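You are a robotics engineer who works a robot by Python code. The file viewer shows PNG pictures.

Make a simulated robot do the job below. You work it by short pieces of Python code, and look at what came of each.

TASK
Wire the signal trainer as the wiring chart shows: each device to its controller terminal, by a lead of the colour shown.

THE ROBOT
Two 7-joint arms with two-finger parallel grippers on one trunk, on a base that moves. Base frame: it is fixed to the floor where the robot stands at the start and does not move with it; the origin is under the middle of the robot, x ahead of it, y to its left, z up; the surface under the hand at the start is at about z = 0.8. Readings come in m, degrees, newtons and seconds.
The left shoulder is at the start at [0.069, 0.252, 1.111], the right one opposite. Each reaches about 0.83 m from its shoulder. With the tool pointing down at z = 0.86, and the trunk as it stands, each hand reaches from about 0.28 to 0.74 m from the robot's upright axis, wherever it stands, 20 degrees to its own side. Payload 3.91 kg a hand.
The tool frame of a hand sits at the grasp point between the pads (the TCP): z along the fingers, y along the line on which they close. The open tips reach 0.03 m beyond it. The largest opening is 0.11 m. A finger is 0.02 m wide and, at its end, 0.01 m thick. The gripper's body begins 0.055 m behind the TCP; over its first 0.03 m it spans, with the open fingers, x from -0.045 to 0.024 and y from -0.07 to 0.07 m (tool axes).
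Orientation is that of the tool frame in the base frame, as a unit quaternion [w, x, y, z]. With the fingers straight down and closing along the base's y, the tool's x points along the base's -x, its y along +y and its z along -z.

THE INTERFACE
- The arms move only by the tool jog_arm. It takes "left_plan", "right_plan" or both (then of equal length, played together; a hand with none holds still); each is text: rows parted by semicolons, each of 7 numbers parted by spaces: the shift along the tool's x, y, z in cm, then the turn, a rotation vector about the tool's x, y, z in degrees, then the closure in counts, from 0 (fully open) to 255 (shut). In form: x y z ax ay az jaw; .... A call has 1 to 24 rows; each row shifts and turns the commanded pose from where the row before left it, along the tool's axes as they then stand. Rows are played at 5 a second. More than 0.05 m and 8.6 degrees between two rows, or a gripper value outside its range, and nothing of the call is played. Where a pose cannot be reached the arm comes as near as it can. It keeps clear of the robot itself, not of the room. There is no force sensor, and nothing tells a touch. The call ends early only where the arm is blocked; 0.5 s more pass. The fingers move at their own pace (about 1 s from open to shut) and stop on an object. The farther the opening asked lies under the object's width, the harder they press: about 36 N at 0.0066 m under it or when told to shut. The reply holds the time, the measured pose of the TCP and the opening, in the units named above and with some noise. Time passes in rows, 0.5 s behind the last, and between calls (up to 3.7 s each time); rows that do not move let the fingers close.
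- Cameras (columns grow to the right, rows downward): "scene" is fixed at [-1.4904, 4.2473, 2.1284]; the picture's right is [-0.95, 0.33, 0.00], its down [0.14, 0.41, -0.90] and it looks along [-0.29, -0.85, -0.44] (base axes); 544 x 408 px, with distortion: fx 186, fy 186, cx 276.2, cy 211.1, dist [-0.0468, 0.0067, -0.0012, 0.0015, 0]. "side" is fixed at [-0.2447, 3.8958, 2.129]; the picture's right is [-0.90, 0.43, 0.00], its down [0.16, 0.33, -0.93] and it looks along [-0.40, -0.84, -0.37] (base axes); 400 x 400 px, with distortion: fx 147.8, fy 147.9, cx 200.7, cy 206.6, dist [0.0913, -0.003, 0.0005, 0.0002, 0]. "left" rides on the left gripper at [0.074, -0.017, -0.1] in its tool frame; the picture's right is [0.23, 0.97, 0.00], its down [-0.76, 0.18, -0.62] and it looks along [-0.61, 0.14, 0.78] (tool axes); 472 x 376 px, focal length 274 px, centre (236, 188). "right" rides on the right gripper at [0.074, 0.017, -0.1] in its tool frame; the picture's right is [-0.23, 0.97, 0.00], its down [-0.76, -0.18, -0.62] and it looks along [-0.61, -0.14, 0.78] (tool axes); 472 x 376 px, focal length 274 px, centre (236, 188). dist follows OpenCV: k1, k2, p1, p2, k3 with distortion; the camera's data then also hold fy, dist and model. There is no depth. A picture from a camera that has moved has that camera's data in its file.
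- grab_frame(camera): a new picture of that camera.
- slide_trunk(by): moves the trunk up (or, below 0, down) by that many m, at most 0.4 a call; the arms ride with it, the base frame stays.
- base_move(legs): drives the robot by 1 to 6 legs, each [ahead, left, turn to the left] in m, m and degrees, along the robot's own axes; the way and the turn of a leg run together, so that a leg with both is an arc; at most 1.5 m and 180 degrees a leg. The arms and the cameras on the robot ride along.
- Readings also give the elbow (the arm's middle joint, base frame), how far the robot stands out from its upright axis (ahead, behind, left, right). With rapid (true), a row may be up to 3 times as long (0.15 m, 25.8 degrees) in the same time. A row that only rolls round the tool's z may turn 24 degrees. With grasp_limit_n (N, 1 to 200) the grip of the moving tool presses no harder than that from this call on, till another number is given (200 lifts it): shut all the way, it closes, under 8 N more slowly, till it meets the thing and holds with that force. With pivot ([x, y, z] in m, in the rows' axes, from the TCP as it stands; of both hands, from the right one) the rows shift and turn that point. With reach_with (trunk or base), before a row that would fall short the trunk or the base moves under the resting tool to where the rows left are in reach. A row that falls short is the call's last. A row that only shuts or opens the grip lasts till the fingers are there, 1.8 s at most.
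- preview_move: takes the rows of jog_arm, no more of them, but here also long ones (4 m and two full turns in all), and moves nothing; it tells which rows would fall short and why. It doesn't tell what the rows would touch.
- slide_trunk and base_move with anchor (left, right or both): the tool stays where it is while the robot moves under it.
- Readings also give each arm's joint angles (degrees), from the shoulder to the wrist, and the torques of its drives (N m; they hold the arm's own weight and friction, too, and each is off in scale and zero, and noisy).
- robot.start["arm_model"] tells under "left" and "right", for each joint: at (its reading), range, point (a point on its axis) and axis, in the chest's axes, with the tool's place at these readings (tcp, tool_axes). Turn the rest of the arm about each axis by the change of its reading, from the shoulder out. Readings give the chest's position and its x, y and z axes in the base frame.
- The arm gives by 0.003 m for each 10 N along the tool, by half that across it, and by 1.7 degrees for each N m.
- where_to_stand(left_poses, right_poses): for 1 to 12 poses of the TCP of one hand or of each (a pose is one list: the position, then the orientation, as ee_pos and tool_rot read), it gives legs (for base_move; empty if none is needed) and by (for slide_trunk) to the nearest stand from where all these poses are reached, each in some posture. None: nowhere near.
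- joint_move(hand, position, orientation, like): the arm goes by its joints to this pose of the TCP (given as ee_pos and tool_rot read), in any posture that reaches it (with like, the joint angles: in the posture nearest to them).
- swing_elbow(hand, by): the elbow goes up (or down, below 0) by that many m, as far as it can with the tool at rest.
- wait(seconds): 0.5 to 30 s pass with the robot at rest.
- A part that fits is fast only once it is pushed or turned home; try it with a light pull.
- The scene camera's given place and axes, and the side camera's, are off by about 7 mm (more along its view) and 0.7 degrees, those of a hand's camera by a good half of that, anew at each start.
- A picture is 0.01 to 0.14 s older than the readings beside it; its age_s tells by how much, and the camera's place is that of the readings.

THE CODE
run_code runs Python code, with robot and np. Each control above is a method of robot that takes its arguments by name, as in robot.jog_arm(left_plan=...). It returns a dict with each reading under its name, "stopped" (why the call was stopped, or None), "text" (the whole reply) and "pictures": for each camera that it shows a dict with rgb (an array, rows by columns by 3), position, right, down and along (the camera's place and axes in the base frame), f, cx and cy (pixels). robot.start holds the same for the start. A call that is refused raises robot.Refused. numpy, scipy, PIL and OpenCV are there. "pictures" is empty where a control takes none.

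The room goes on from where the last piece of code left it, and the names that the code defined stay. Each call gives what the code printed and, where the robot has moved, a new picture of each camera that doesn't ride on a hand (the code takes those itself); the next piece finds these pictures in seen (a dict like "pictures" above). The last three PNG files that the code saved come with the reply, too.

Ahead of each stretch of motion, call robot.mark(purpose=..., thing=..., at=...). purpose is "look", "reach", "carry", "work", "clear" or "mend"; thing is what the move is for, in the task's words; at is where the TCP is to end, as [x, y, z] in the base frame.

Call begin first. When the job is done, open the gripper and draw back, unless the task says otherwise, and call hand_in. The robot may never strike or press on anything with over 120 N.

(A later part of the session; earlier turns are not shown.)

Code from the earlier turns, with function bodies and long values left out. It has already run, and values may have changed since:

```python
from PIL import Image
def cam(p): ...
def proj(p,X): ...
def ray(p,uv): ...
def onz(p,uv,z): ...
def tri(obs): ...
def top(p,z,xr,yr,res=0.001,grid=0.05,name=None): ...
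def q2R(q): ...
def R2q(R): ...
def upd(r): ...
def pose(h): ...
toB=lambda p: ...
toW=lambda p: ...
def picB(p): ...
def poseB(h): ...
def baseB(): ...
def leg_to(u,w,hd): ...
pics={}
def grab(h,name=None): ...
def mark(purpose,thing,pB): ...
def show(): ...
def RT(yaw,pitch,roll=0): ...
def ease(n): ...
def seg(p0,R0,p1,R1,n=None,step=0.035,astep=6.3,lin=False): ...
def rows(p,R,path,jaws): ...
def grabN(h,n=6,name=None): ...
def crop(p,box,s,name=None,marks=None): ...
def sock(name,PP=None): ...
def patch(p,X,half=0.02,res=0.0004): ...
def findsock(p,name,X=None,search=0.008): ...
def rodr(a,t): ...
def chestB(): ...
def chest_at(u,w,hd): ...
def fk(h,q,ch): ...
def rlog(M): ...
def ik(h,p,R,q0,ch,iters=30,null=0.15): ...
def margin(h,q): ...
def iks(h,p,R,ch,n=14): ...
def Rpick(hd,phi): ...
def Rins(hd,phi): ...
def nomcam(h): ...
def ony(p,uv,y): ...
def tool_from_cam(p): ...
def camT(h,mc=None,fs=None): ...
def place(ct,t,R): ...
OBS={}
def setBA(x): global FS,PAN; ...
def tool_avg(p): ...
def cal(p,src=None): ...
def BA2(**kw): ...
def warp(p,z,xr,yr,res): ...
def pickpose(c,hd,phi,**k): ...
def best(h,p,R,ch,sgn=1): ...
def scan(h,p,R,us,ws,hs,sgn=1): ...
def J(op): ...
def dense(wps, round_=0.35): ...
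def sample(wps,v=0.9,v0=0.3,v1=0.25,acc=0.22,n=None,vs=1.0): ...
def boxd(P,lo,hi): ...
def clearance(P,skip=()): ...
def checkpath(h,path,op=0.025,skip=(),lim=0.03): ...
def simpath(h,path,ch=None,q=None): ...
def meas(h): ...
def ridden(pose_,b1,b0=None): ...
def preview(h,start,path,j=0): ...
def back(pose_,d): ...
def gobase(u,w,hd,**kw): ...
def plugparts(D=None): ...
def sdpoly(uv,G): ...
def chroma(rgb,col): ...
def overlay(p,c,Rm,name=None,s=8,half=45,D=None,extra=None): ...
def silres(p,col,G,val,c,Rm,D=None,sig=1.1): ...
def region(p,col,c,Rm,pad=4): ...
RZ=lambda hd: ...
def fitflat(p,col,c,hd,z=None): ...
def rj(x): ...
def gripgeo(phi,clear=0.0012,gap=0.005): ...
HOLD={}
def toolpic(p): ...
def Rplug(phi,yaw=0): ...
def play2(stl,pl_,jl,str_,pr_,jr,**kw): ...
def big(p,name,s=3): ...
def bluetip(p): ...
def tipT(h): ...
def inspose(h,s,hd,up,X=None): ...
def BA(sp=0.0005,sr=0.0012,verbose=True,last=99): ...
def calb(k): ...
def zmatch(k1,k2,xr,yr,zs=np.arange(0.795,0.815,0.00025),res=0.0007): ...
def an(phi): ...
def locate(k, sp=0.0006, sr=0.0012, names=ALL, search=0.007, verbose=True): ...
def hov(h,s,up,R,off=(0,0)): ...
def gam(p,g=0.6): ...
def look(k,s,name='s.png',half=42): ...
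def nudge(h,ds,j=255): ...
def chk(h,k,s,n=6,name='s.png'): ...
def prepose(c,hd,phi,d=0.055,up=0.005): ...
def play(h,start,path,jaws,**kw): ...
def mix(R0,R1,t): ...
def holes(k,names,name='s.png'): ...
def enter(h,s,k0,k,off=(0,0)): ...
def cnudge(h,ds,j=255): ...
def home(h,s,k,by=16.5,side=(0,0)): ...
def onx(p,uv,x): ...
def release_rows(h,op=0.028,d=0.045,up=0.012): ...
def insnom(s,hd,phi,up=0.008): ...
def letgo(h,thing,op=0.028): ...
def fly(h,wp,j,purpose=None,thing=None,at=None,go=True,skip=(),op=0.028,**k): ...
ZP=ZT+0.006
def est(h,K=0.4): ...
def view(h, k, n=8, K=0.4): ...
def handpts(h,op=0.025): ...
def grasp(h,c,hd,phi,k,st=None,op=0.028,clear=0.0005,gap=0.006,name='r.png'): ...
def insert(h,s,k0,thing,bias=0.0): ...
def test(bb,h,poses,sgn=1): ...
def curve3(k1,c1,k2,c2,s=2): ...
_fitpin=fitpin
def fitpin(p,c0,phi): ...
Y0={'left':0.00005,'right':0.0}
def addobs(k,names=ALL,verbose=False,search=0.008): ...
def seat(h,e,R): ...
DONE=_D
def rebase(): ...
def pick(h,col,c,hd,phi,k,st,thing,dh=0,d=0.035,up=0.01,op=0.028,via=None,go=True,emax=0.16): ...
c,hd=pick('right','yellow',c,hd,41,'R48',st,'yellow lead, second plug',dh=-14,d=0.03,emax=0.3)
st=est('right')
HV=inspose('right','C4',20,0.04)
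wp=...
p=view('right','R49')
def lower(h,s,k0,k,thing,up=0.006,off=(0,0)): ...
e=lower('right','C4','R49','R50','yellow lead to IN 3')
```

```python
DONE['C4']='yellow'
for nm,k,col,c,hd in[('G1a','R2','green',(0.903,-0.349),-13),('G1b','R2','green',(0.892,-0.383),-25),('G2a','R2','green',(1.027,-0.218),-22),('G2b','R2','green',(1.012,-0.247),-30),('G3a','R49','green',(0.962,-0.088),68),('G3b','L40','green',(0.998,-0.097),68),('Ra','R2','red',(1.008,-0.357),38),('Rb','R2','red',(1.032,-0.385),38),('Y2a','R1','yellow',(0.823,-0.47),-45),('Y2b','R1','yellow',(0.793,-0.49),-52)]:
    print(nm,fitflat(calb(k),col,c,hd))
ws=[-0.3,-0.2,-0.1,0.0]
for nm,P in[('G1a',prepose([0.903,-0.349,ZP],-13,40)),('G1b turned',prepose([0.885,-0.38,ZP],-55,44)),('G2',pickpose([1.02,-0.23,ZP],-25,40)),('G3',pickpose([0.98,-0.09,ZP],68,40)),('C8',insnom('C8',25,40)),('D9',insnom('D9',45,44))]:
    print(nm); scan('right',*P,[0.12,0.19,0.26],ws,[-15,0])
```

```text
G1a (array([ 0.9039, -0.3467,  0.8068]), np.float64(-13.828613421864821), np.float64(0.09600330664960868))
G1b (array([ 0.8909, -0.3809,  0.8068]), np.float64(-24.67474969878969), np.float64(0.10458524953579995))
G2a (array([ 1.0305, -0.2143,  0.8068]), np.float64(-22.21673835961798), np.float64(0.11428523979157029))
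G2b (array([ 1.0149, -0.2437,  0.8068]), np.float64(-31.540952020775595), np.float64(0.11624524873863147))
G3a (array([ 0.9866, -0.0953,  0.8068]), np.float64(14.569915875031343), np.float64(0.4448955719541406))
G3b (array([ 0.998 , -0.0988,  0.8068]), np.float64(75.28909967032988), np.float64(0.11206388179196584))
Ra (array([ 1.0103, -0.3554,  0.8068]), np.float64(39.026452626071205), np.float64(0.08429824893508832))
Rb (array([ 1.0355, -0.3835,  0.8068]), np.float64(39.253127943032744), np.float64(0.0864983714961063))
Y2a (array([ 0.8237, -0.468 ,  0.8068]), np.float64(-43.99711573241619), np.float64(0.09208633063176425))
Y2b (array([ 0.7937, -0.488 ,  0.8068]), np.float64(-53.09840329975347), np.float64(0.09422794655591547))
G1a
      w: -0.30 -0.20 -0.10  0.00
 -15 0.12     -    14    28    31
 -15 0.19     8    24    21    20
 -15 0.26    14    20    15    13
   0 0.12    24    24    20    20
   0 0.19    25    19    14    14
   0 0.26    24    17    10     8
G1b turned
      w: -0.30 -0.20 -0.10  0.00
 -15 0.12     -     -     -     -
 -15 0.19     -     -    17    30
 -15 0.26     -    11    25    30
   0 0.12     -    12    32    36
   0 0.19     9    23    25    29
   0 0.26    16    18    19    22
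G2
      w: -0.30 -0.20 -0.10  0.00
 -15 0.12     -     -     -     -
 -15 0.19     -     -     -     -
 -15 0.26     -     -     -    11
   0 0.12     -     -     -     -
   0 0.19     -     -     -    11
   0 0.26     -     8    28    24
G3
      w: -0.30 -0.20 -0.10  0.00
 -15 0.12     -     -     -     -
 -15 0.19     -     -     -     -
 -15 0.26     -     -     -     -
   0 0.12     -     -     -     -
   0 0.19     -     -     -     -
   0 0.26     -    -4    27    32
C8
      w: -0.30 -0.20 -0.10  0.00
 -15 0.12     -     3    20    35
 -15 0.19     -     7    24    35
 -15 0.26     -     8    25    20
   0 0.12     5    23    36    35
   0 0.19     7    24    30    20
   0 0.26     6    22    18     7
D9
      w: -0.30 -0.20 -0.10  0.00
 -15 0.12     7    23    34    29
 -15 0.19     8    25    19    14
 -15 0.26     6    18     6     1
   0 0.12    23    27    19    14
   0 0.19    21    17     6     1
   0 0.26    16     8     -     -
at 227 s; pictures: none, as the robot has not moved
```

```python
test(list(baseB()),'right',[('G1a',prepose([0.904,-0.347,ZP],-14,40)),('G1b',prepose([0.885,-0.38,ZP],-55,44)),('C8',insnom('C8',25,40)),('D9',insnom('D9',50,44))])
_,_,_,e,b=release_rows('right'); c=np.array([0.904,-0.347,ZP]); hd=-14
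via=[(b[0]+[-0.01,-0.02,0.07],b[1]),(np.array([0.70,-0.12,1.06]),RT(-50,10)),(np.array([0.80,-0.29,1.0]),RT(-140,-25))]
PG=prepose(c,hd,40,0.04,0.01); path=fly('right',[e,b]+via+[(PG[0]+[0,0,0.045],PG[1]),PG],J(0.028),go=False); assert preview('right',e,path).startswith('every')
e,b=letgo('right','yellow lead, second plug')
c,hd=pick('right','green',c,hd,40,'R51',e,'green lead, first plug',via=[b]+via,d=0.04)
big(view('left','L51',4,K=1),'l.png',2)
```

```text
[np.float64(0.151731381319081), np.float64(-0.07804202664592728), np.float64(5.999999999999998)]
    G1a (15, [114, 48, -103, 97, -149, 64, 91]) 
    G1b (27, [120, 29, -111, 75, -128, 87, 115]) 
    C8 (29, [118, 31, -100, 115, -134, 67, -104]) finger-panel 27mm@0, finger-plugs 21mm@0
    D9 (7, [112, 53, -97, 136, -137, 53, -126]) finger-panel 27mm@0
36 rows; finger-plugs 16mm@0 ; err 0.000 margin 15 jump 11 elbowz 1.07 q [109, 46, -99, 91, -149, 62, 87] ; every row is in reach
right rows 2 end [0.7013 0.1077 0.8853] off mm [-1.3  0.2  0.3] deg [ 0.01 -0.15 -0.12] open 0.0281 q [122.9, -6.8, -110.6, 81.2, -126.8, 63.2, -89.7] t 227.5
40 rows; finger-plugs 16mm@0 ; err 0.000 margin 14 jump 9 elbowz 1.07 q [110, 46, -99, 92, -150, 63, 88] ; every row is in reach
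right rows 40 end [ 0.8549 -0.3342  0.8644] off mm [0.1 0.6 0.1] deg [-0.04 -0.01  0.36] open 0.0281 q [110.4, 46.1, -99.9, 92.0, -149.2, 62.3, 87.5] t 236.4
plug [ 0.9033 -0.3473  0.8068] -14.12630351573106 0.14624454107972912
finger-bench 0mm@4
right rows 7 end [ 0.8826 -0.3415  0.8279] off mm [-0.2  0.7  0.1] deg [0.03 0.03 0.08] open 0.0116 q [108.7, 42.1, -102.1, 81.9, -149.7, 55.7, 87.9] t 238.2
by readings a 21.45 n -21.11 y 0.63; nominal a 21.09 n -21.06
pin fit: shift [0.45 0.38] rms 0.28 a 21.72 n -20.81 y 0.38
L51 ['C0', 'C2', 'C6'] [ 0.3  0.1  0.2  0.5 -0.5 -0.5]
at 238 s; pictures: scene, side, s.png, l.png
```

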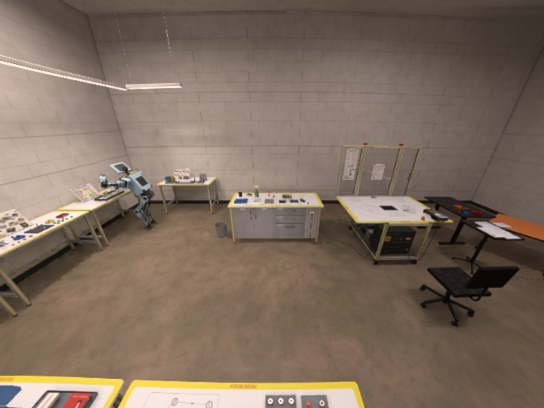

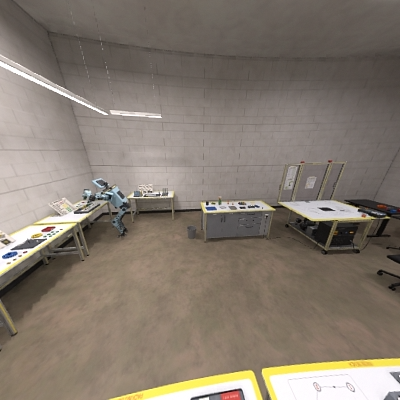

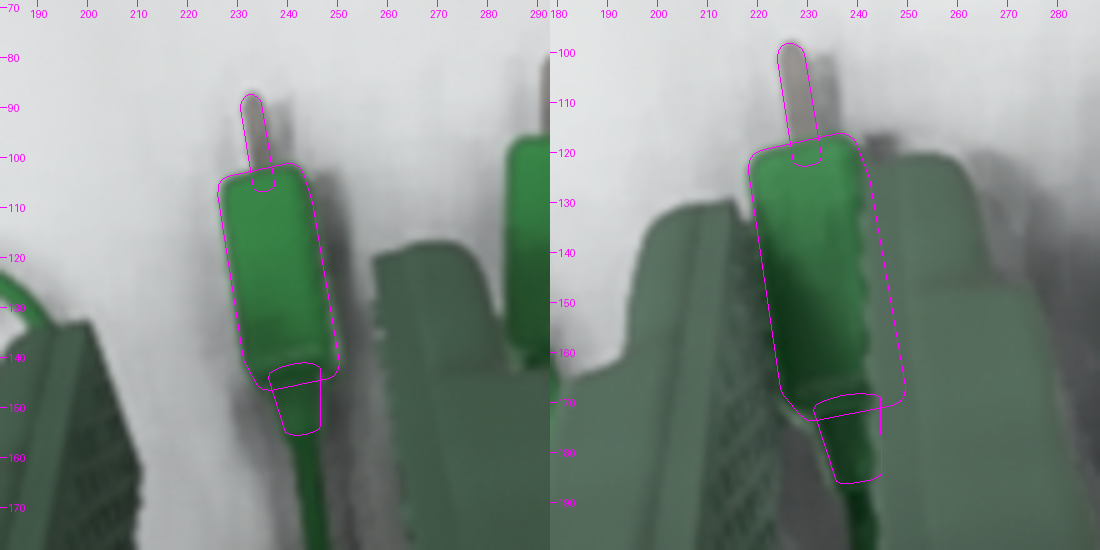

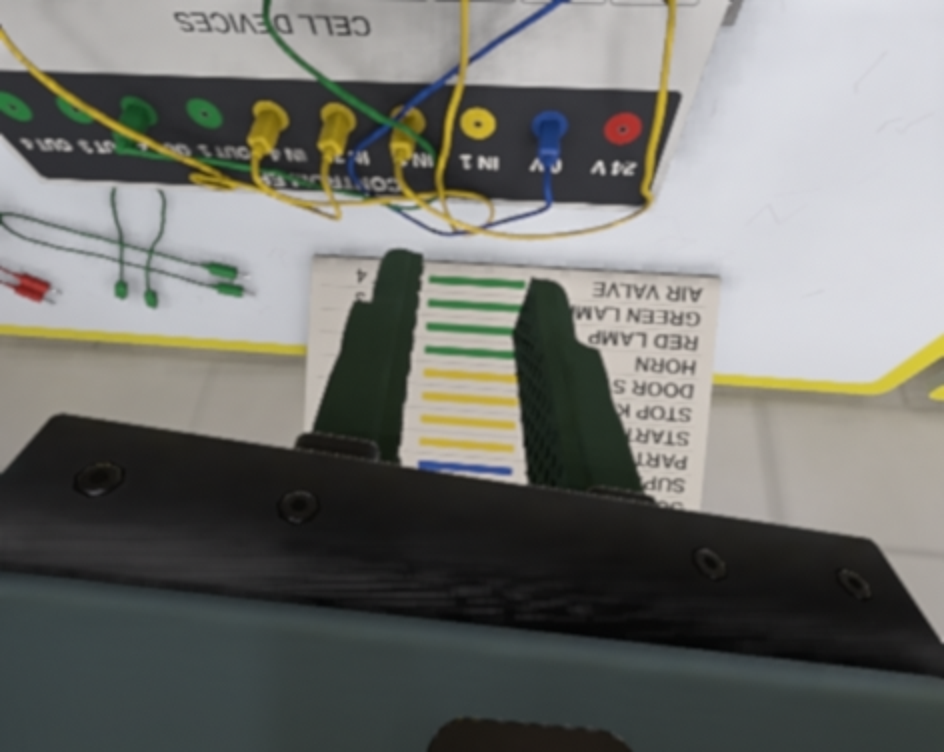

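```python
Y0['right']=0.00015
st=est('right'); HV=inspose('right','C8',25,0.03)
wp=[st,(st[0]+[-0.005,0.005,0.08],st[1]),(np.array([0.84,-0.30,1.0]),RT(-130,-22)),(np.array([0.76,-0.19,1.01]),RT(-40,15)),(HV[0]+[0,-0.015,0.04],HV[1]),HV]
fly('right',wp,255,'carry','green lead to OUT 3',inspose('right','C8',25,0.008)[0],op=0.012,v1=0.12,acc=0.2)
p=view('right','R52'); big(p,'l.png',2); big(view('left','L52',4,K=1),'r.png',2)
```

```text
36 rows;  ; err 0.000 margin 16 jump 12 elbowz 1.06 q [124, 30, -101, 114, -129, 66, -104] ; every row is in reach
right rows 36 end [ 0.7034 -0.082   0.9287] off mm [ 0.4  0.3 -1.1] deg [ 0.05  0.05 -0.02] open 0.0116 q [127.5, 29.0, -108.0, 113.8, -129.1, 61.5, -99.9] t 246.5
R52 ['C6', 'C8', 'C9'] [ 0.6 -0.1  0.4  0.5 -0.2  0.2]
L52 ['C0', 'C2', 'C6'] [ 0.4  0.2  0.2  0.5 -0.5 -0.3]
at 247 s; pictures: scene, side, l.png, r.png
```

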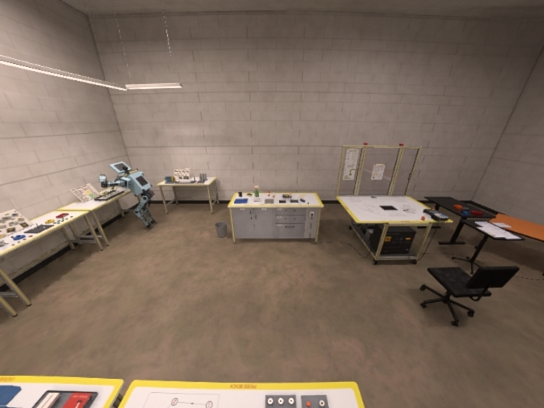

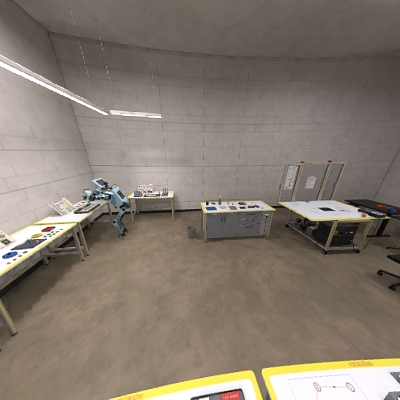

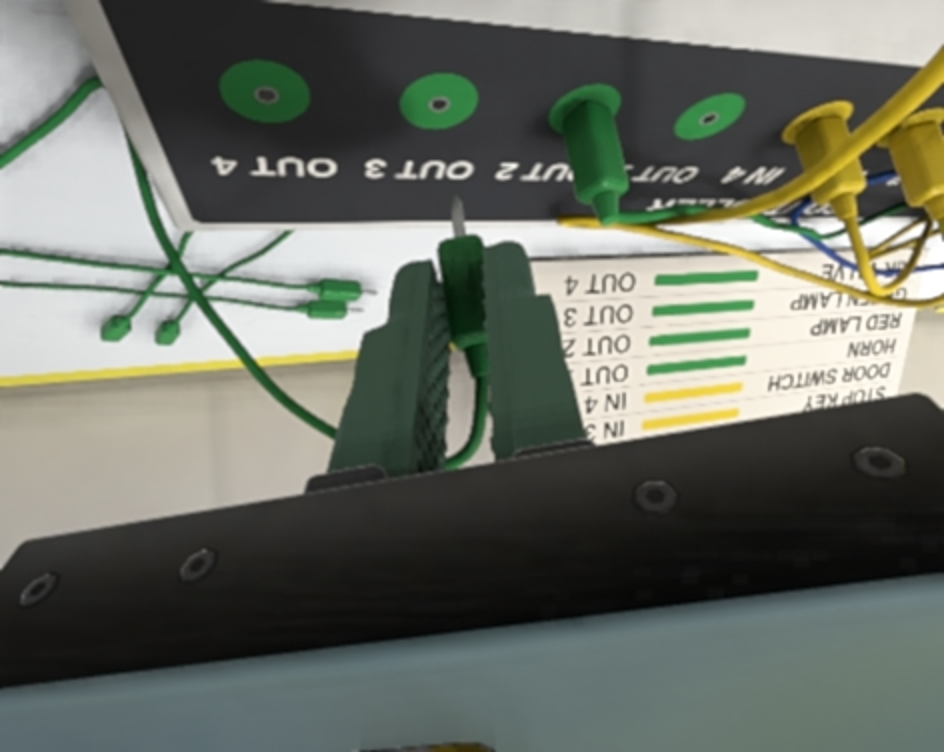

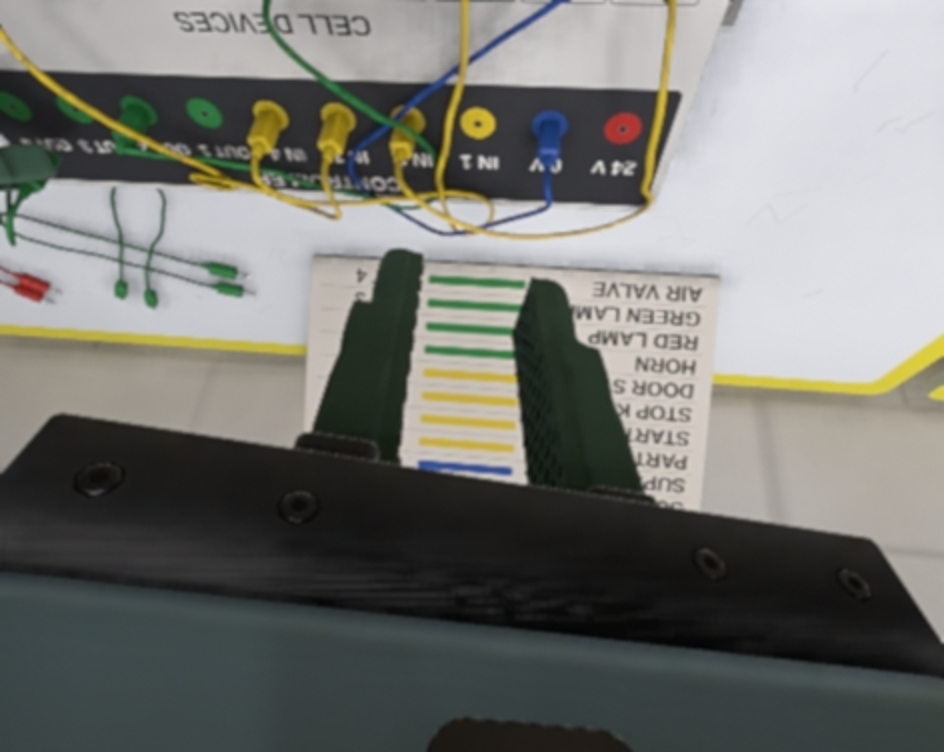

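```python
def enter(h,s,k0,k,off=(0,0)):
    t,R=pics[k0]['ba']; z0=(t+R.apply(tipT(h))-sock(s))[2]
    ups=[u for u in(0.032,0.021,0.011,0.005) if u<z0-0.002]+[0.002,-0.0005,-0.003,-0.005]
    play(h,(t,R),[hov(h,s,u,R,off) for u in ups],255)
    return chk(h,k,s,name='l.png')[2]
insert('right','C8','R52','green lead into OUT 3')
```

```text
right rows 7 end [ 0.7018 -0.082   0.8962] off mm [-1.3  0.3  1.4] deg [ 0.09 -0.12 -0.08] open 0.0116 q [123.9, 28.5, -109.3, 113.0, -134.3, 60.7, -97.8] t 248.3
R52a ['C6', 'C9'] tip - hole mm [ 0.1   0.01 -3.39] axis [ 0.0022  0.0017 -1.    ]
right rows 4 end [ 0.7018 -0.0823  0.8864] off mm [-1.2 -0.1 11.6] deg [ 0.33 -0.89 -0.09] open 0.0116 q [122.3, 28.4, -109.7, 112.7, -137.2, 60.5, -96.7] t 249.3
R52b ['C6', 'C9'] tip - hole mm [  0.21   0.23 -13.59] axis [ 0.0155  0.0062 -0.9999]
seat depth 13.46 (home is about 13.4)
at 249 s; pictures: scene, side, s.png
```

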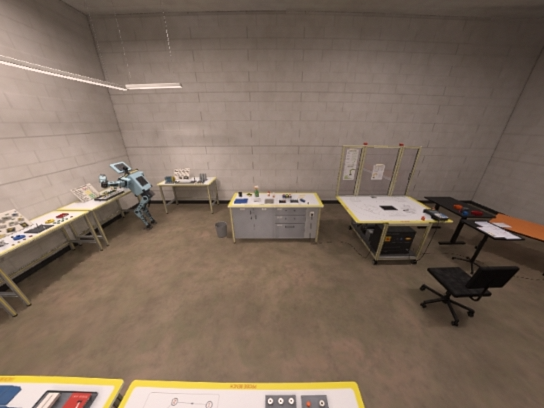

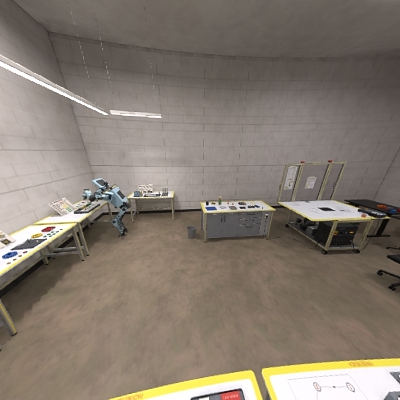

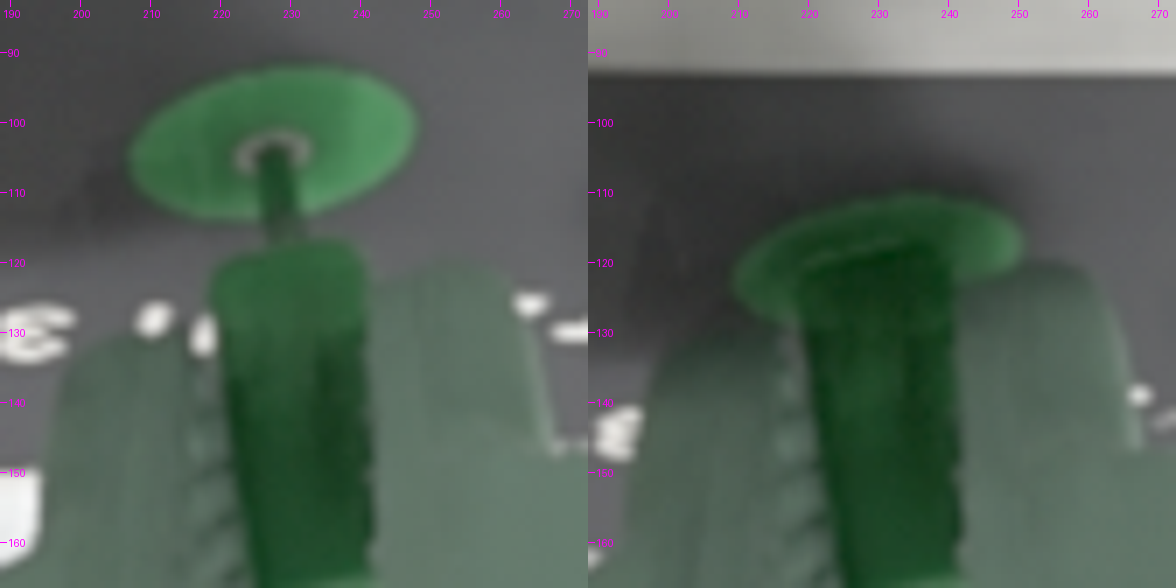

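```python
DONE['C8']='green'
e,b=letgo('right','green lead, first plug')
c=np.array([0.888,-0.378,ZP]); W1=prepose(c,-40,48,0.11,0.035)
fly('right',[e,b,(b[0]+[0,-0.015,0.06],b[1]),(np.array([0.73,-0.2,1.04]),RT(-60,10)),(W1[0]+[-0.01,0.01,0.04],RT(-170,-30)),W1],J(0.028),'reach','green lead, second plug',pickpose(c,-40,44)[0],v0=0.2)
p=view('right','R53',6); big(p,'r.png',2); top(p,ZP,(0.7,1.1),(-0.58,-0.1),res=0.0006,grid=0.02,name='s.png')
```

```text
right rows 2 end [ 0.7021 -0.0814  0.8866] off mm [-0.9  0.8  0.7] deg [-0.15 -0.02  0.01] open 0.0277 q [122.7, 28.2, -109.6, 112.6, -135.5, 60.7, -97.5] t 250.1
38 rows; finger-plugs 9mm@0 ; err 0.000 margin 21 jump 9 elbowz 1.13 q [123, 39, -101, 93, -128, 90, 102] ; every row is in reach
right rows 38 end [ 0.816  -0.3195  0.9465] off mm [-1.8 -0.5 -0.9] deg [-0.02 -0.21  0.02] open 0.0277 q [126.2, 39.1, -103.6, 93.7, -126.6, 89.1, 103.2] t 258.4
at 258 s; pictures: scene, side, r.png, s.png
```

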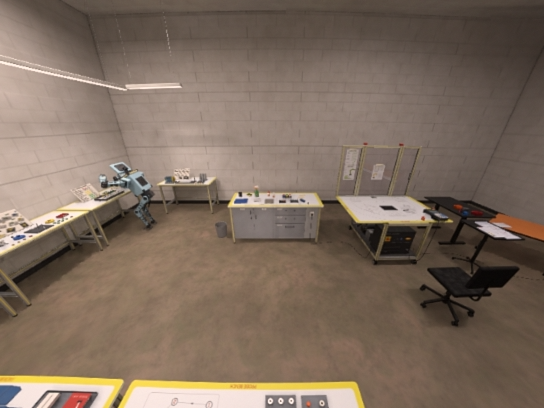

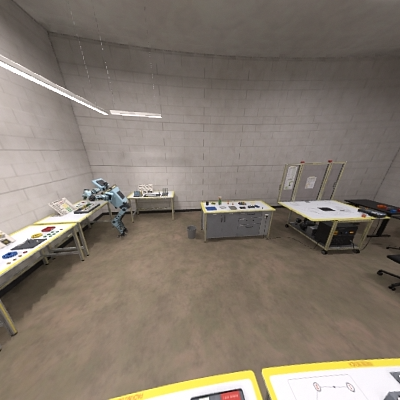

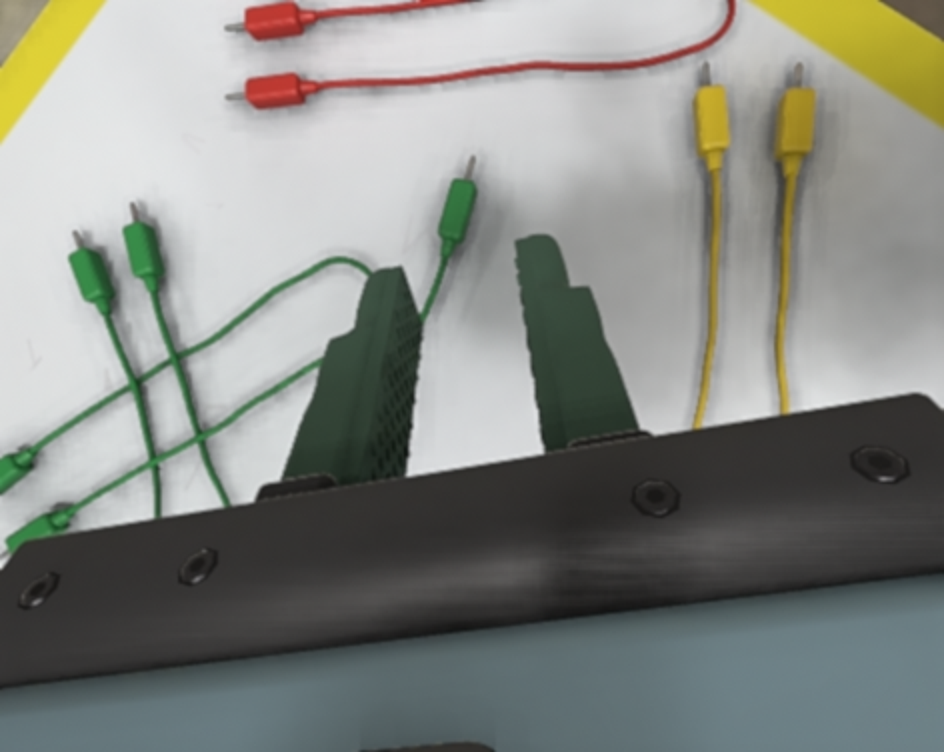

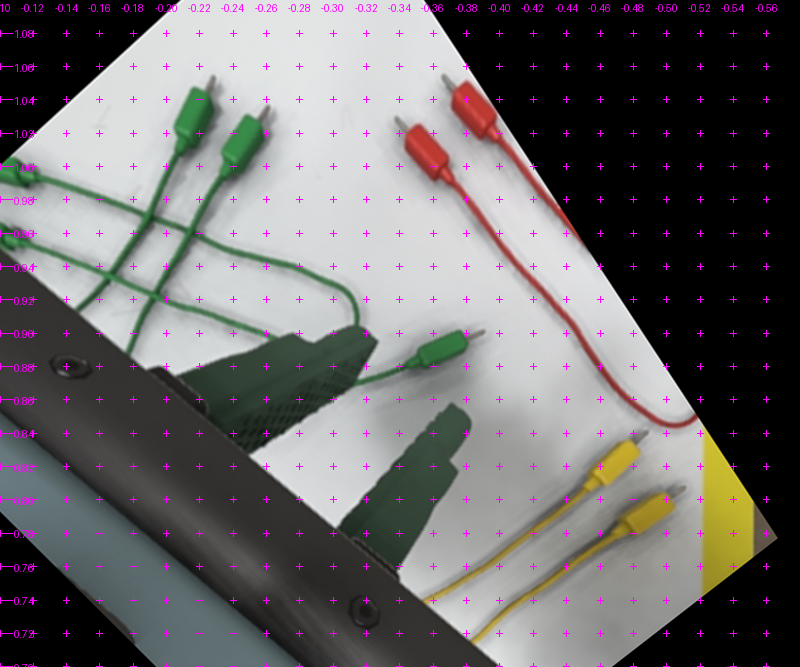

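```python
c,hd,e_=fitflat(p,'green',(0.891,-0.366),-67); print(c,hd,e_)
crop(p,(50,160,125,245),10,'l.png')
c,hd=pick('right','green',c,hd,46,'R54',pics['R53']['ba'],'green lead, second plug',dh=10)
```

```text
[ 0.8906 -0.3649  0.8068] -65.42594993676174 0.10690758797483291
6 rows;  ; err 0.000 margin 26 jump 10 elbowz 1.09 q [118, 26, -109, 67, -126, 85, 111] ; every row is in reach
right rows 6 end [ 0.8651 -0.3287  0.8651] off mm [-1.1  0.8 -0.3] deg [-0.09  0.3   0.03] open 0.0277 q [115.6, 25.9, -105.3, 66.6, -128.8, 86.2, 109.4] t 260.0
plug [ 0.89   -0.3654  0.8068] -66.06065983198806 0.1327219212172984
finger-bench 0mm@4
right rows 7 end [ 0.8795 -0.349   0.8297] off mm [ 0.4 -0.   0.3] deg [-0.19  0.01 -0.34] open 0.0116 q [111.6, 24.4, -105.7, 58.6, -130.3, 80.7, 108.0] t 261.8
by readings a 19.36 n -22.99 y 0.20; nominal a 19.67 n -22.68
pin fit: shift [ 1.26 -0.01] rms 0.14 a 20.78 n -22.43 y -0.01
at 262 s; pictures: scene, side, l.png, s.png
```

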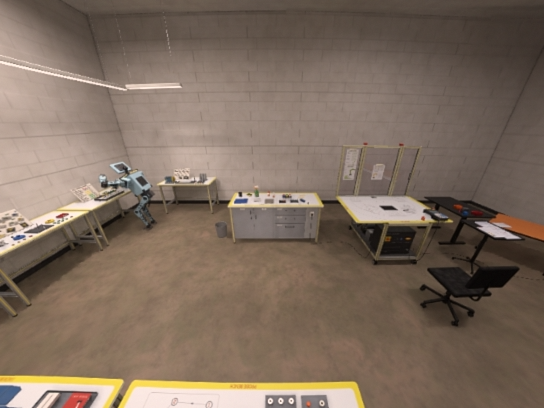

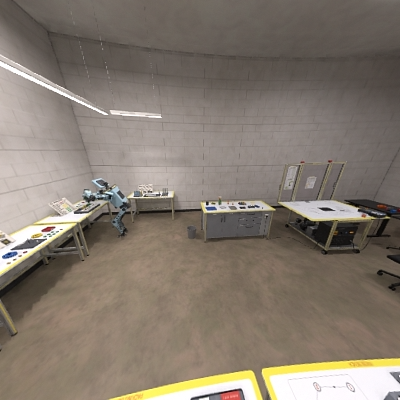

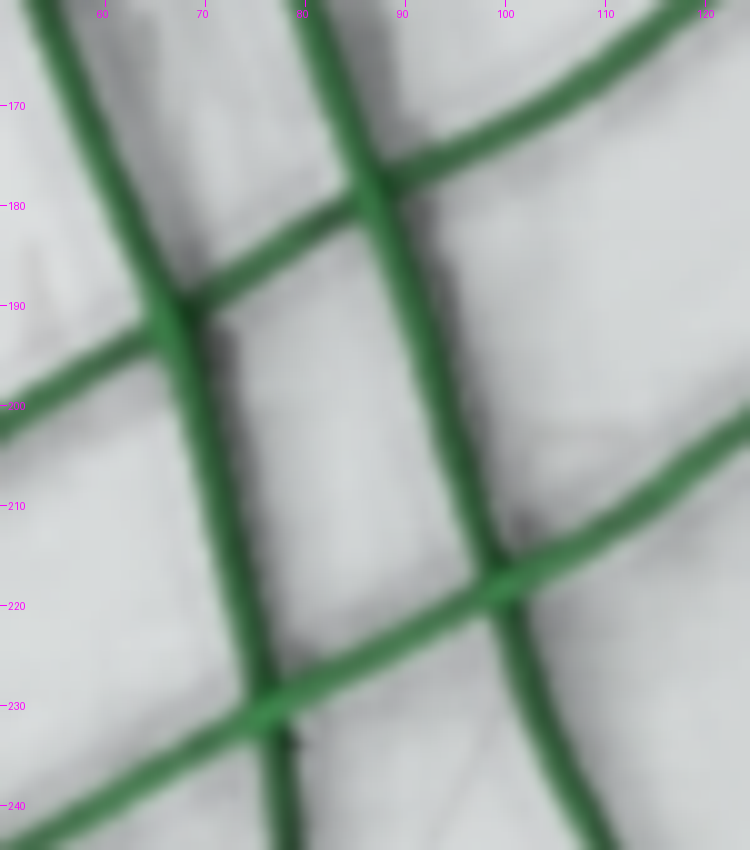

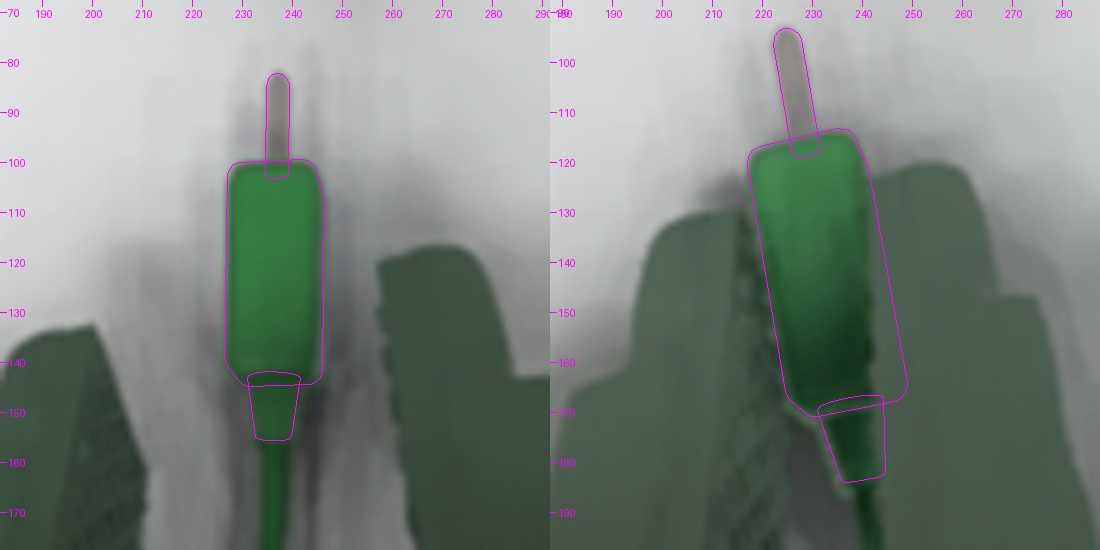

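```python
st=est('right'); HV=inspose('right','D9',50,0.012)
wp=[st,(st[0]+[-0.01,0.01,0.08],st[1]),(np.array([0.80,-0.30,1.0]),RT(-165,-25)),(np.array([0.70,-0.22,1.02]),RT(-70,5)),(np.array([0.63,-0.16,0.97]),RT(15,32)),(HV[0]+[0,-0.003,0.025],HV[1]),HV]
fly('right',wp,255,'carry','green lead to GREEN LAMP',op=0.012,v1=0.1,acc=0.2)
t,R,e=chk('right','R55','D9',8); big(pics['R55'],'l.png',2)
```

```text
44 rows;  ; err 0.000 margin 7 jump 9 elbowz 1.08 q [114, 52, -100, 136, -139, 51, -124] ; every row is in reach
right rows 44 end [ 0.6071 -0.1368  0.9101] off mm [-0.1  0.3 -0.7] deg [-0.21  0.3  -0.02] open 0.0116 q [122.0, 51.1, -108.4, 136.1, -140.3, 47.7, -118.7] t 271.4
R55 ['D6', 'D8', 'D9', 'C9'] tip - hole mm [ 0.31 -0.47 12.2 ] axis [-0.0055 -0.0037 -1.    ]
at 272 s; pictures: scene, side, s.png, l.png
```

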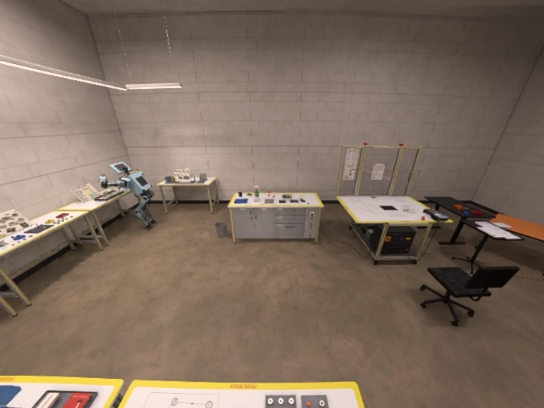

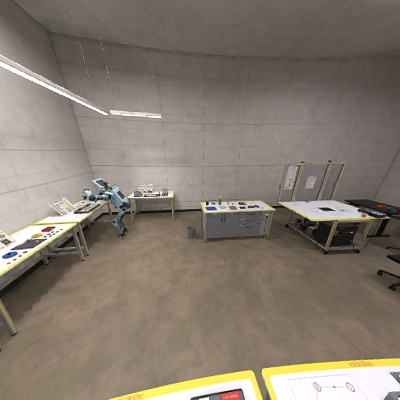

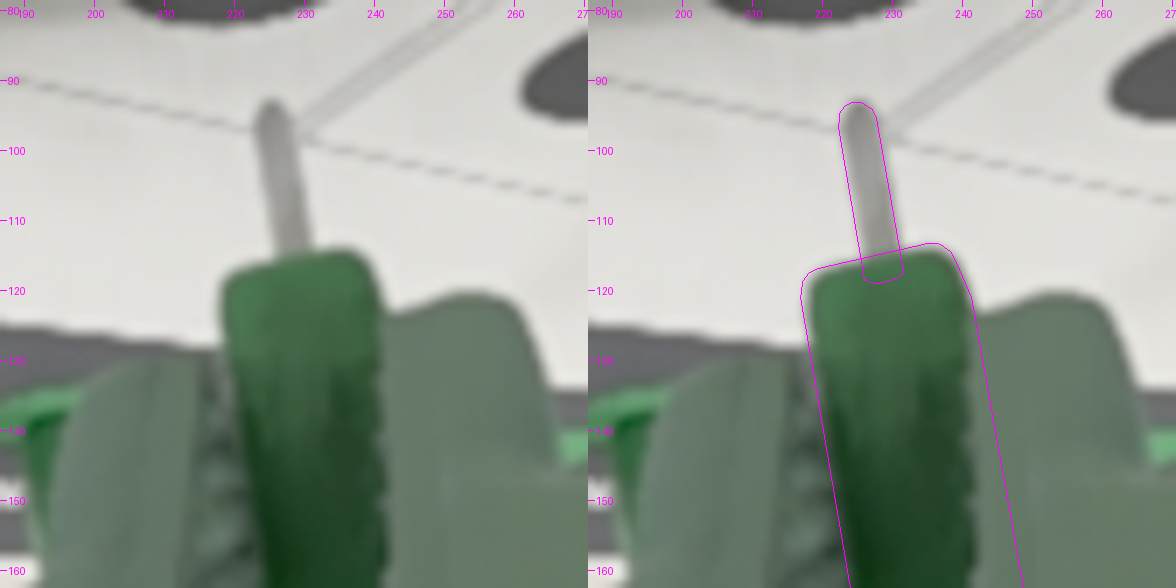

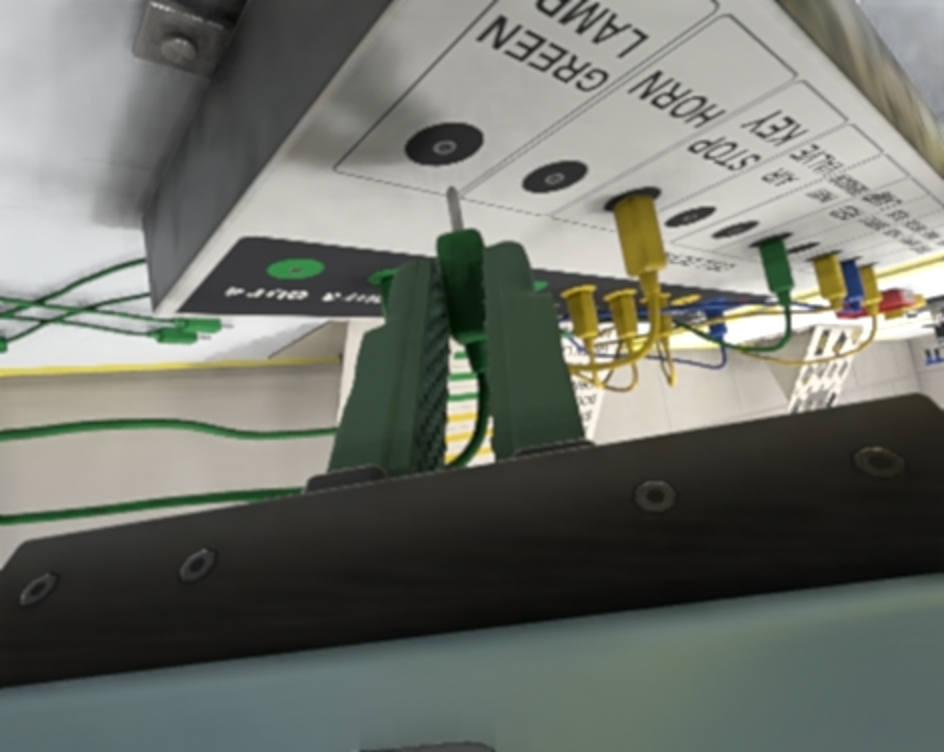

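```python
insert('right','D9','R55','green lead into GREEN LAMP')
G2a=fitflat(calb('R53'),'green',(1.0305,-0.2143),-22); G2b=fitflat(calb('R53'),'green',(1.015,-0.2437),-31); print(G2a,G2b)
for bb in([0.25,-0.06,0],[0.27,-0.06,0],[0.26,-0.03,-5]):
    test(bb,'right',[('G2a',pickpose(*G2a[:2],40)),('G2b',pickpose(*G2b[:2],40)),('G2 turned',pickpose([1.02,-0.23,ZP],-10,42)),('C9',insnom('C9',65,40)),('C9 80',insnom('C9',80,40)),('G3',pickpose([0.98,-0.09,ZP],70,38)),('C6',insnom('C6',18,38))])
```

```text
right rows 5 end [ 0.6069 -0.1373  0.896 ] off mm [-0.7 -0.4  2.1] deg [-0.03 -0.28 -0.01] open 0.0116 q [119.1, 50.8, -108.6, 135.5, -144.1, 47.6, -117.8] t 273.5
R55a ['D5', 'D8', 'C9'] tip - hole mm [-0.03 -0.41 -3.6 ] axis [-0.0008 -0.0039 -1.    ]
right rows 4 end [ 0.6062 -0.138   0.8851] off mm [-1.3 -1.  11.1] deg [ 0.76 -1.19  0.03] open 0.0116 q [117.1, 50.8, -109.6, 134.8, -148.5, 46.5, -116.3] t 274.8
R55b ['D8'] tip - hole mm [ -0.27  -0.42 -13.35] axis [ 0.0153  0.0097 -0.9998]
seat depth 13.57 (home is about 13.4)
(array([ 1.0296, -0.2161,  0.8068]), np.float64(-24.84051340841493), np.float64(0.16545395992973072)) (array([ 1.0138, -0.2453,  0.8068]), np.float64(-32.95809239077713), np.float64(0.1607175053939322))
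[0.25, -0.06, 0]
    G2a (29, [113, 6, -114, 50, -135, 59, 95]) finger-bench 1mm@0, body-bench 29mm@0
    G2b (29, [113, 8, -114, 54, -134, 66, 101]) finger-bench 1mm@0, body-bench 29mm@0
    G2 turned (25, [113, 18, -110, 64, -139, 51, 85]) finger-bench 1mm@0
    C9 (13, [128, 46, -112, 125, -108, 35, -158]) finger-panel 27mm@0, finger-plugs 28mm@0
    C9 80 (9, [76, 38, -48, 117, -103, 76, 163]) finger-panel 27mm@0
    G3 (21, [103, 12, -89, 36, -48, 46, -71]) finger-bench 1mm@0, body-bench 26mm@0
    C6 (27, [126, 5, -106, 114, -129, 77, -80]) finger-panel 27mm@0, finger-plugs 11mm@0
[0.27, -0.06, 0]
    G2a (27, [114, 9, -114, 59, -137, 63, 99]) finger-bench 1mm@0, body-bench 29mm@0
    G2b (28, [115, 11, -115, 62, -136, 69, 105]) finger-bench 1mm@0, body-bench 29mm@0
    G2 turned (22, [114, 21, -110, 71, -141, 54, 89]) finger-bench 1mm@0
    C9 (15, [127, 47, -111, 129, -112, 37, -154]) finger-panel 27mm@0, finger-plugs 28mm@0
    C9 80 (6, [77, 41, -50, 122, -103, 74, 166]) finger-panel 27mm@0
    G3 (33, [103, 17, -91, 49, -50, 41, -65]) finger-bench 1mm@0, body-bench 26mm@0
    C6 (26, [127, 4, -106, 117, -129, 79, -76]) finger-panel 27mm@0, finger-plugs 11mm@0
[0.26, -0.03, -5]
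    G2a (25, [112, 3, -113, 48, -135, 57, 91]) finger-bench 1mm@0, body-bench 29mm@0
    G2b (27, [113, 5, -113, 51, -135, 63, 98]) finger-bench 1mm@0, body-bench 29mm@0
    G2 turned (26, [113, 15, -109, 61, -137, 48, 81]) finger-bench 1mm@0
    C9 (5, [128, 44, -112, 123, -102, 34, -167]) finger-panel 27mm@0, finger-plugs 28mm@0
    C9 80 (13, [82, 39, -55, 115, -98, 72, 159]) finger-panel 27mm@0
    G3 (11, [103, 4, -87, 26, -46, 52, -77]) finger-bench 1mm@0, body-bench 26mm@0
    C6 (27, [125, 5, -105, 116, -130, 76, -82]) finger-panel 27mm@0, finger-plugs 11mm@0
at 275 s; pictures: scene, side, s.png
```

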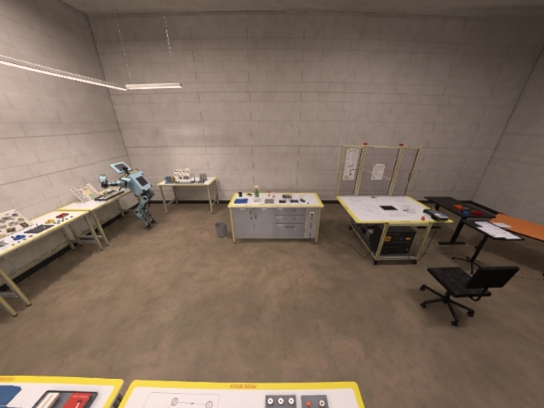

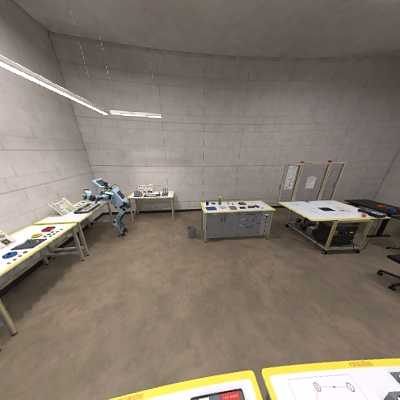

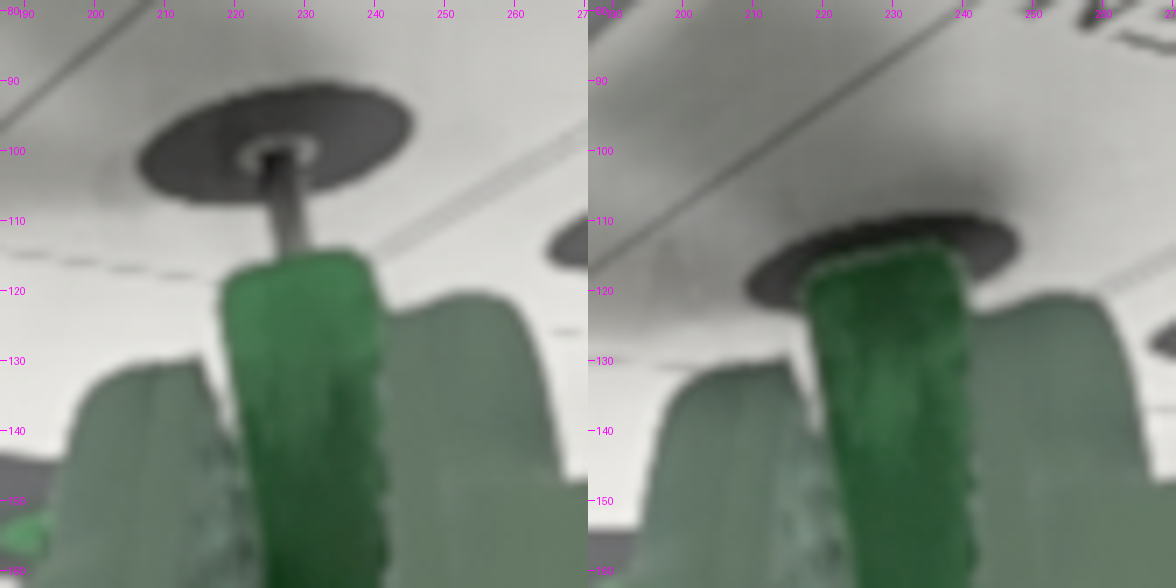

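```python
DONE['D9']='green'
b6=[0.255,-0.06,0]; c,hd=G2b[:2]; PG=prepose(c,hd,40,0.04,0.01); UP=prepose(c,hd,46,0.09,0.075); W1=ridden(UP,baseB(),b6); print(W1[0])
_,_,_,e,b=release_rows('right')
wp=[e,b,(b[0]+[0,-0.01,0.07],b[1]),(np.array([0.70,-0.16,1.06]),RT(-50,10)),(W1[0]+[-0.03,0,0.05],RT(-150,-28)),W1]
path=fly('right',wp,J(0.026),go=False,v0=0.2)
rest=[ridden(P,baseB(),b6) for P in sample([UP,PG,pickpose(c,hd,40)])[0]]; pv=preview('right',e,path+rest); print(pv); assert pv.startswith('every')
e,b=letgo('right','green lead, second plug'); wp[0]=e
fly('right',wp,J(0.026),'reach','green lead, first plug',pickpose(c,hd,40)[0],v0=0.2)
gobase(*b6)
p=view('right','R56',4,K=1); big(p,'l.png',2)
c,hd=pick('right','green',c,hd,40,'R57',pics['R56']['ba'],'green lead, first plug',op=0.026,d=0.04)
```

```text
[ 0.8534 -0.1462  0.9699]
40 rows; finger-plugs 12mm@0 ; err 0.000 margin 1 jump 11 elbowz 1.10 q [126, 14, -104, 74, -124, 84, 97] ; every row is in reach
every row is in reach
right rows 2 end [ 0.6079 -0.1362  0.8852] off mm [0.4 0.7 0.7] deg [ 0.27 -0.13  0.13] open 0.0278 q [117.7, 50.5, -109.7, 134.5, -146.5, 46.5, -116.9] t 276.0
40 rows; finger-plugs 12mm@0 ; err 0.000 margin 1 jump 11 elbowz 1.10 q [126, 15, -104, 74, -124, 84, 97] ; every row is in reach
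right rows 40 end [ 0.8529 -0.1456  0.9712] off mm [-0.5  0.5  1.3] deg [ 0.2  -0.53 -0.13] open 0.0258 q [133.0, 12.4, -114.6, 74.7, -115.9, 77.7, 101.2] t 284.7
base [ 0.252 -0.064 -0.1  ] stands [0.728, 0.299, 0.609, 0.375] t 286.4
6 rows;  ; err 0.000 margin 31 jump 5 elbowz 1.10 q [119, 10, -116, 66, -132, 72, 106] ; every row is in reach
right rows 6 end [ 0.9706 -0.2175  0.8645] off mm [-0.6  0.2  0.2] deg [-0.03  0.31  0.03] open 0.0258 q [121.2, 8.7, -120.2, 65.2, -128.2, 70.2, 107.2] t 288.0
plug [ 1.0126 -0.245   0.8068] -32.82688151947444 0.09870341286866739
finger-bench 0mm@4
right rows 7 end [ 0.9949 -0.2332  0.8275] off mm [ 0.   0.3 -0.4] deg [-0.06 -0.21 -0.2 ] open 0.0117 q [115.5, 6.3, -120.8, 54.0, -129.7, 64.0, 104.3] t 289.8
by readings a 21.16 n -20.77 y 0.24; nominal a 21.09 n -21.06
pin fit: shift [0.55 0.35] rms 0.23 a 21.67 n -20.81 y 0.35
at 290 s; pictures: scene, side, l.png, s.png
```

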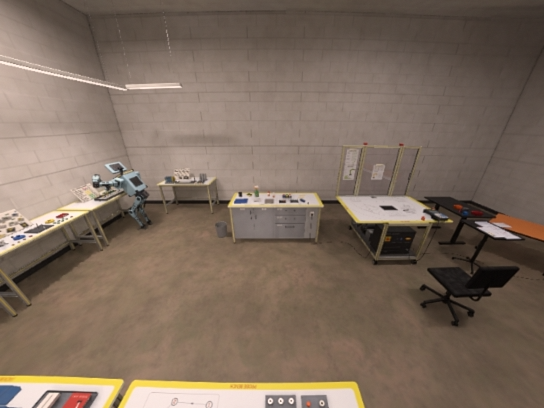

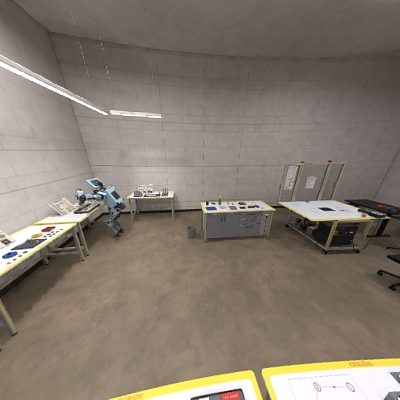

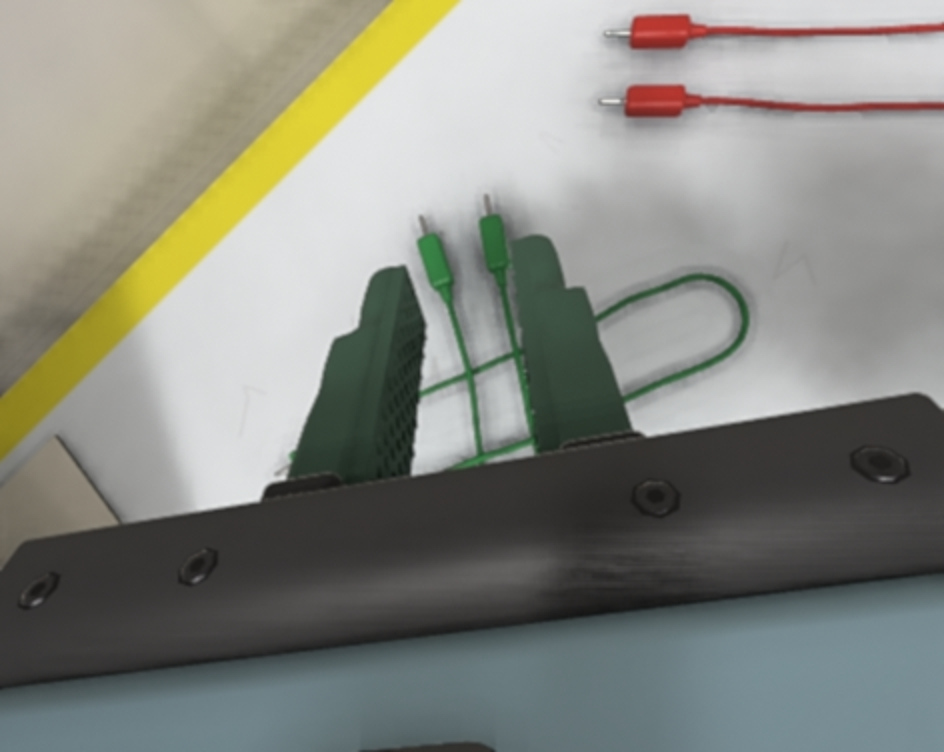

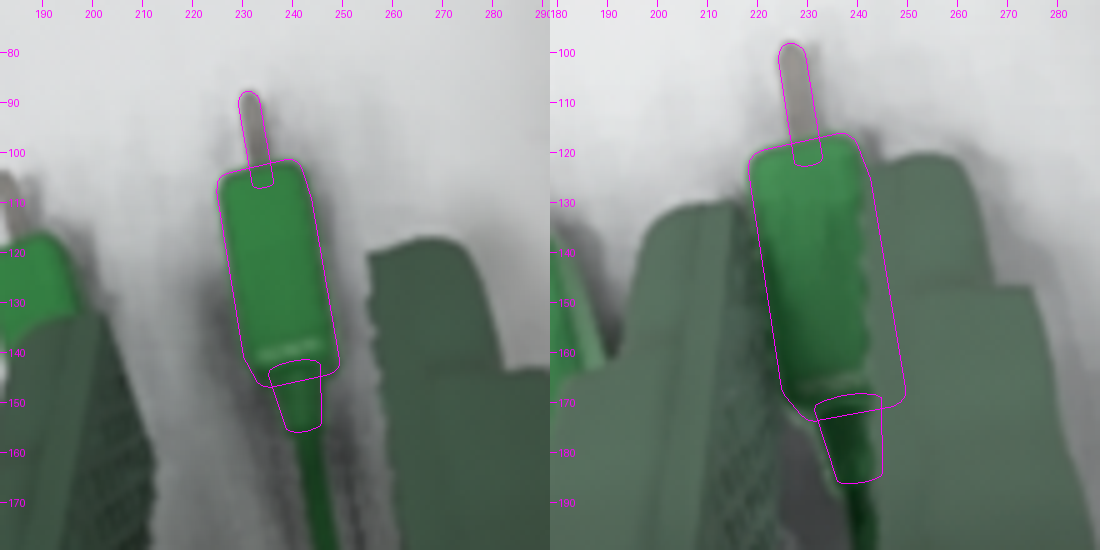

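```python
print(HOLD, DONE, baseB())
print(meas('right'))
```

```text
{'left': {'phi': 36, 'a': array([0.5878, 0.    , 0.809 ]), 'n': array([ 0.809 ,  0.    , -0.5878]), 'c0': array([-0.0031, -0.    ,  0.029 ])}, 'right': {'phi': 40, 'a': array([0.6428, 0.    , 0.766 ]), 'n': array([ 0.766 ,  0.    , -0.6428]), 'c0': array([-0.002 ,  0.0002,  0.03  ])}} {'C1': 'blue', 'D1': 'blue', 'D4': 'green', 'C7': 'green', 'C5': 'yellow', 'D2': 'yellow', 'D0': 'yellow', 'C3': 'yellow', 'D7': 'yellow', 'C4': 'yellow', 'C8': 'green', 'D9': 'green'} [ 0.2524 -0.0642 -0.1   ]
(array([ 0.9949, -0.2332,  0.8275]), Rotation.from_matrix(array([[ 0.5361, -0.545 ,  0.6446],
                            [-0.3496, -0.8384, -0.4182],
                            [ 0.7684, -0.0012, -0.64  ]])))
at 290 s; pictures: none, as the robot has not moved
```

```python
pl=view('left','n0',4,K=1); big(pl,'l.png',3)
pr=view('right','n1',4,K=1); big(pr,'r.png',2)
top(pl,0.86,(0.55,1.1),(-0.45,0.4),res=0.0008,name='s.png')
```

```text
at 290 s; pictures: l.png, r.png, s.png
```

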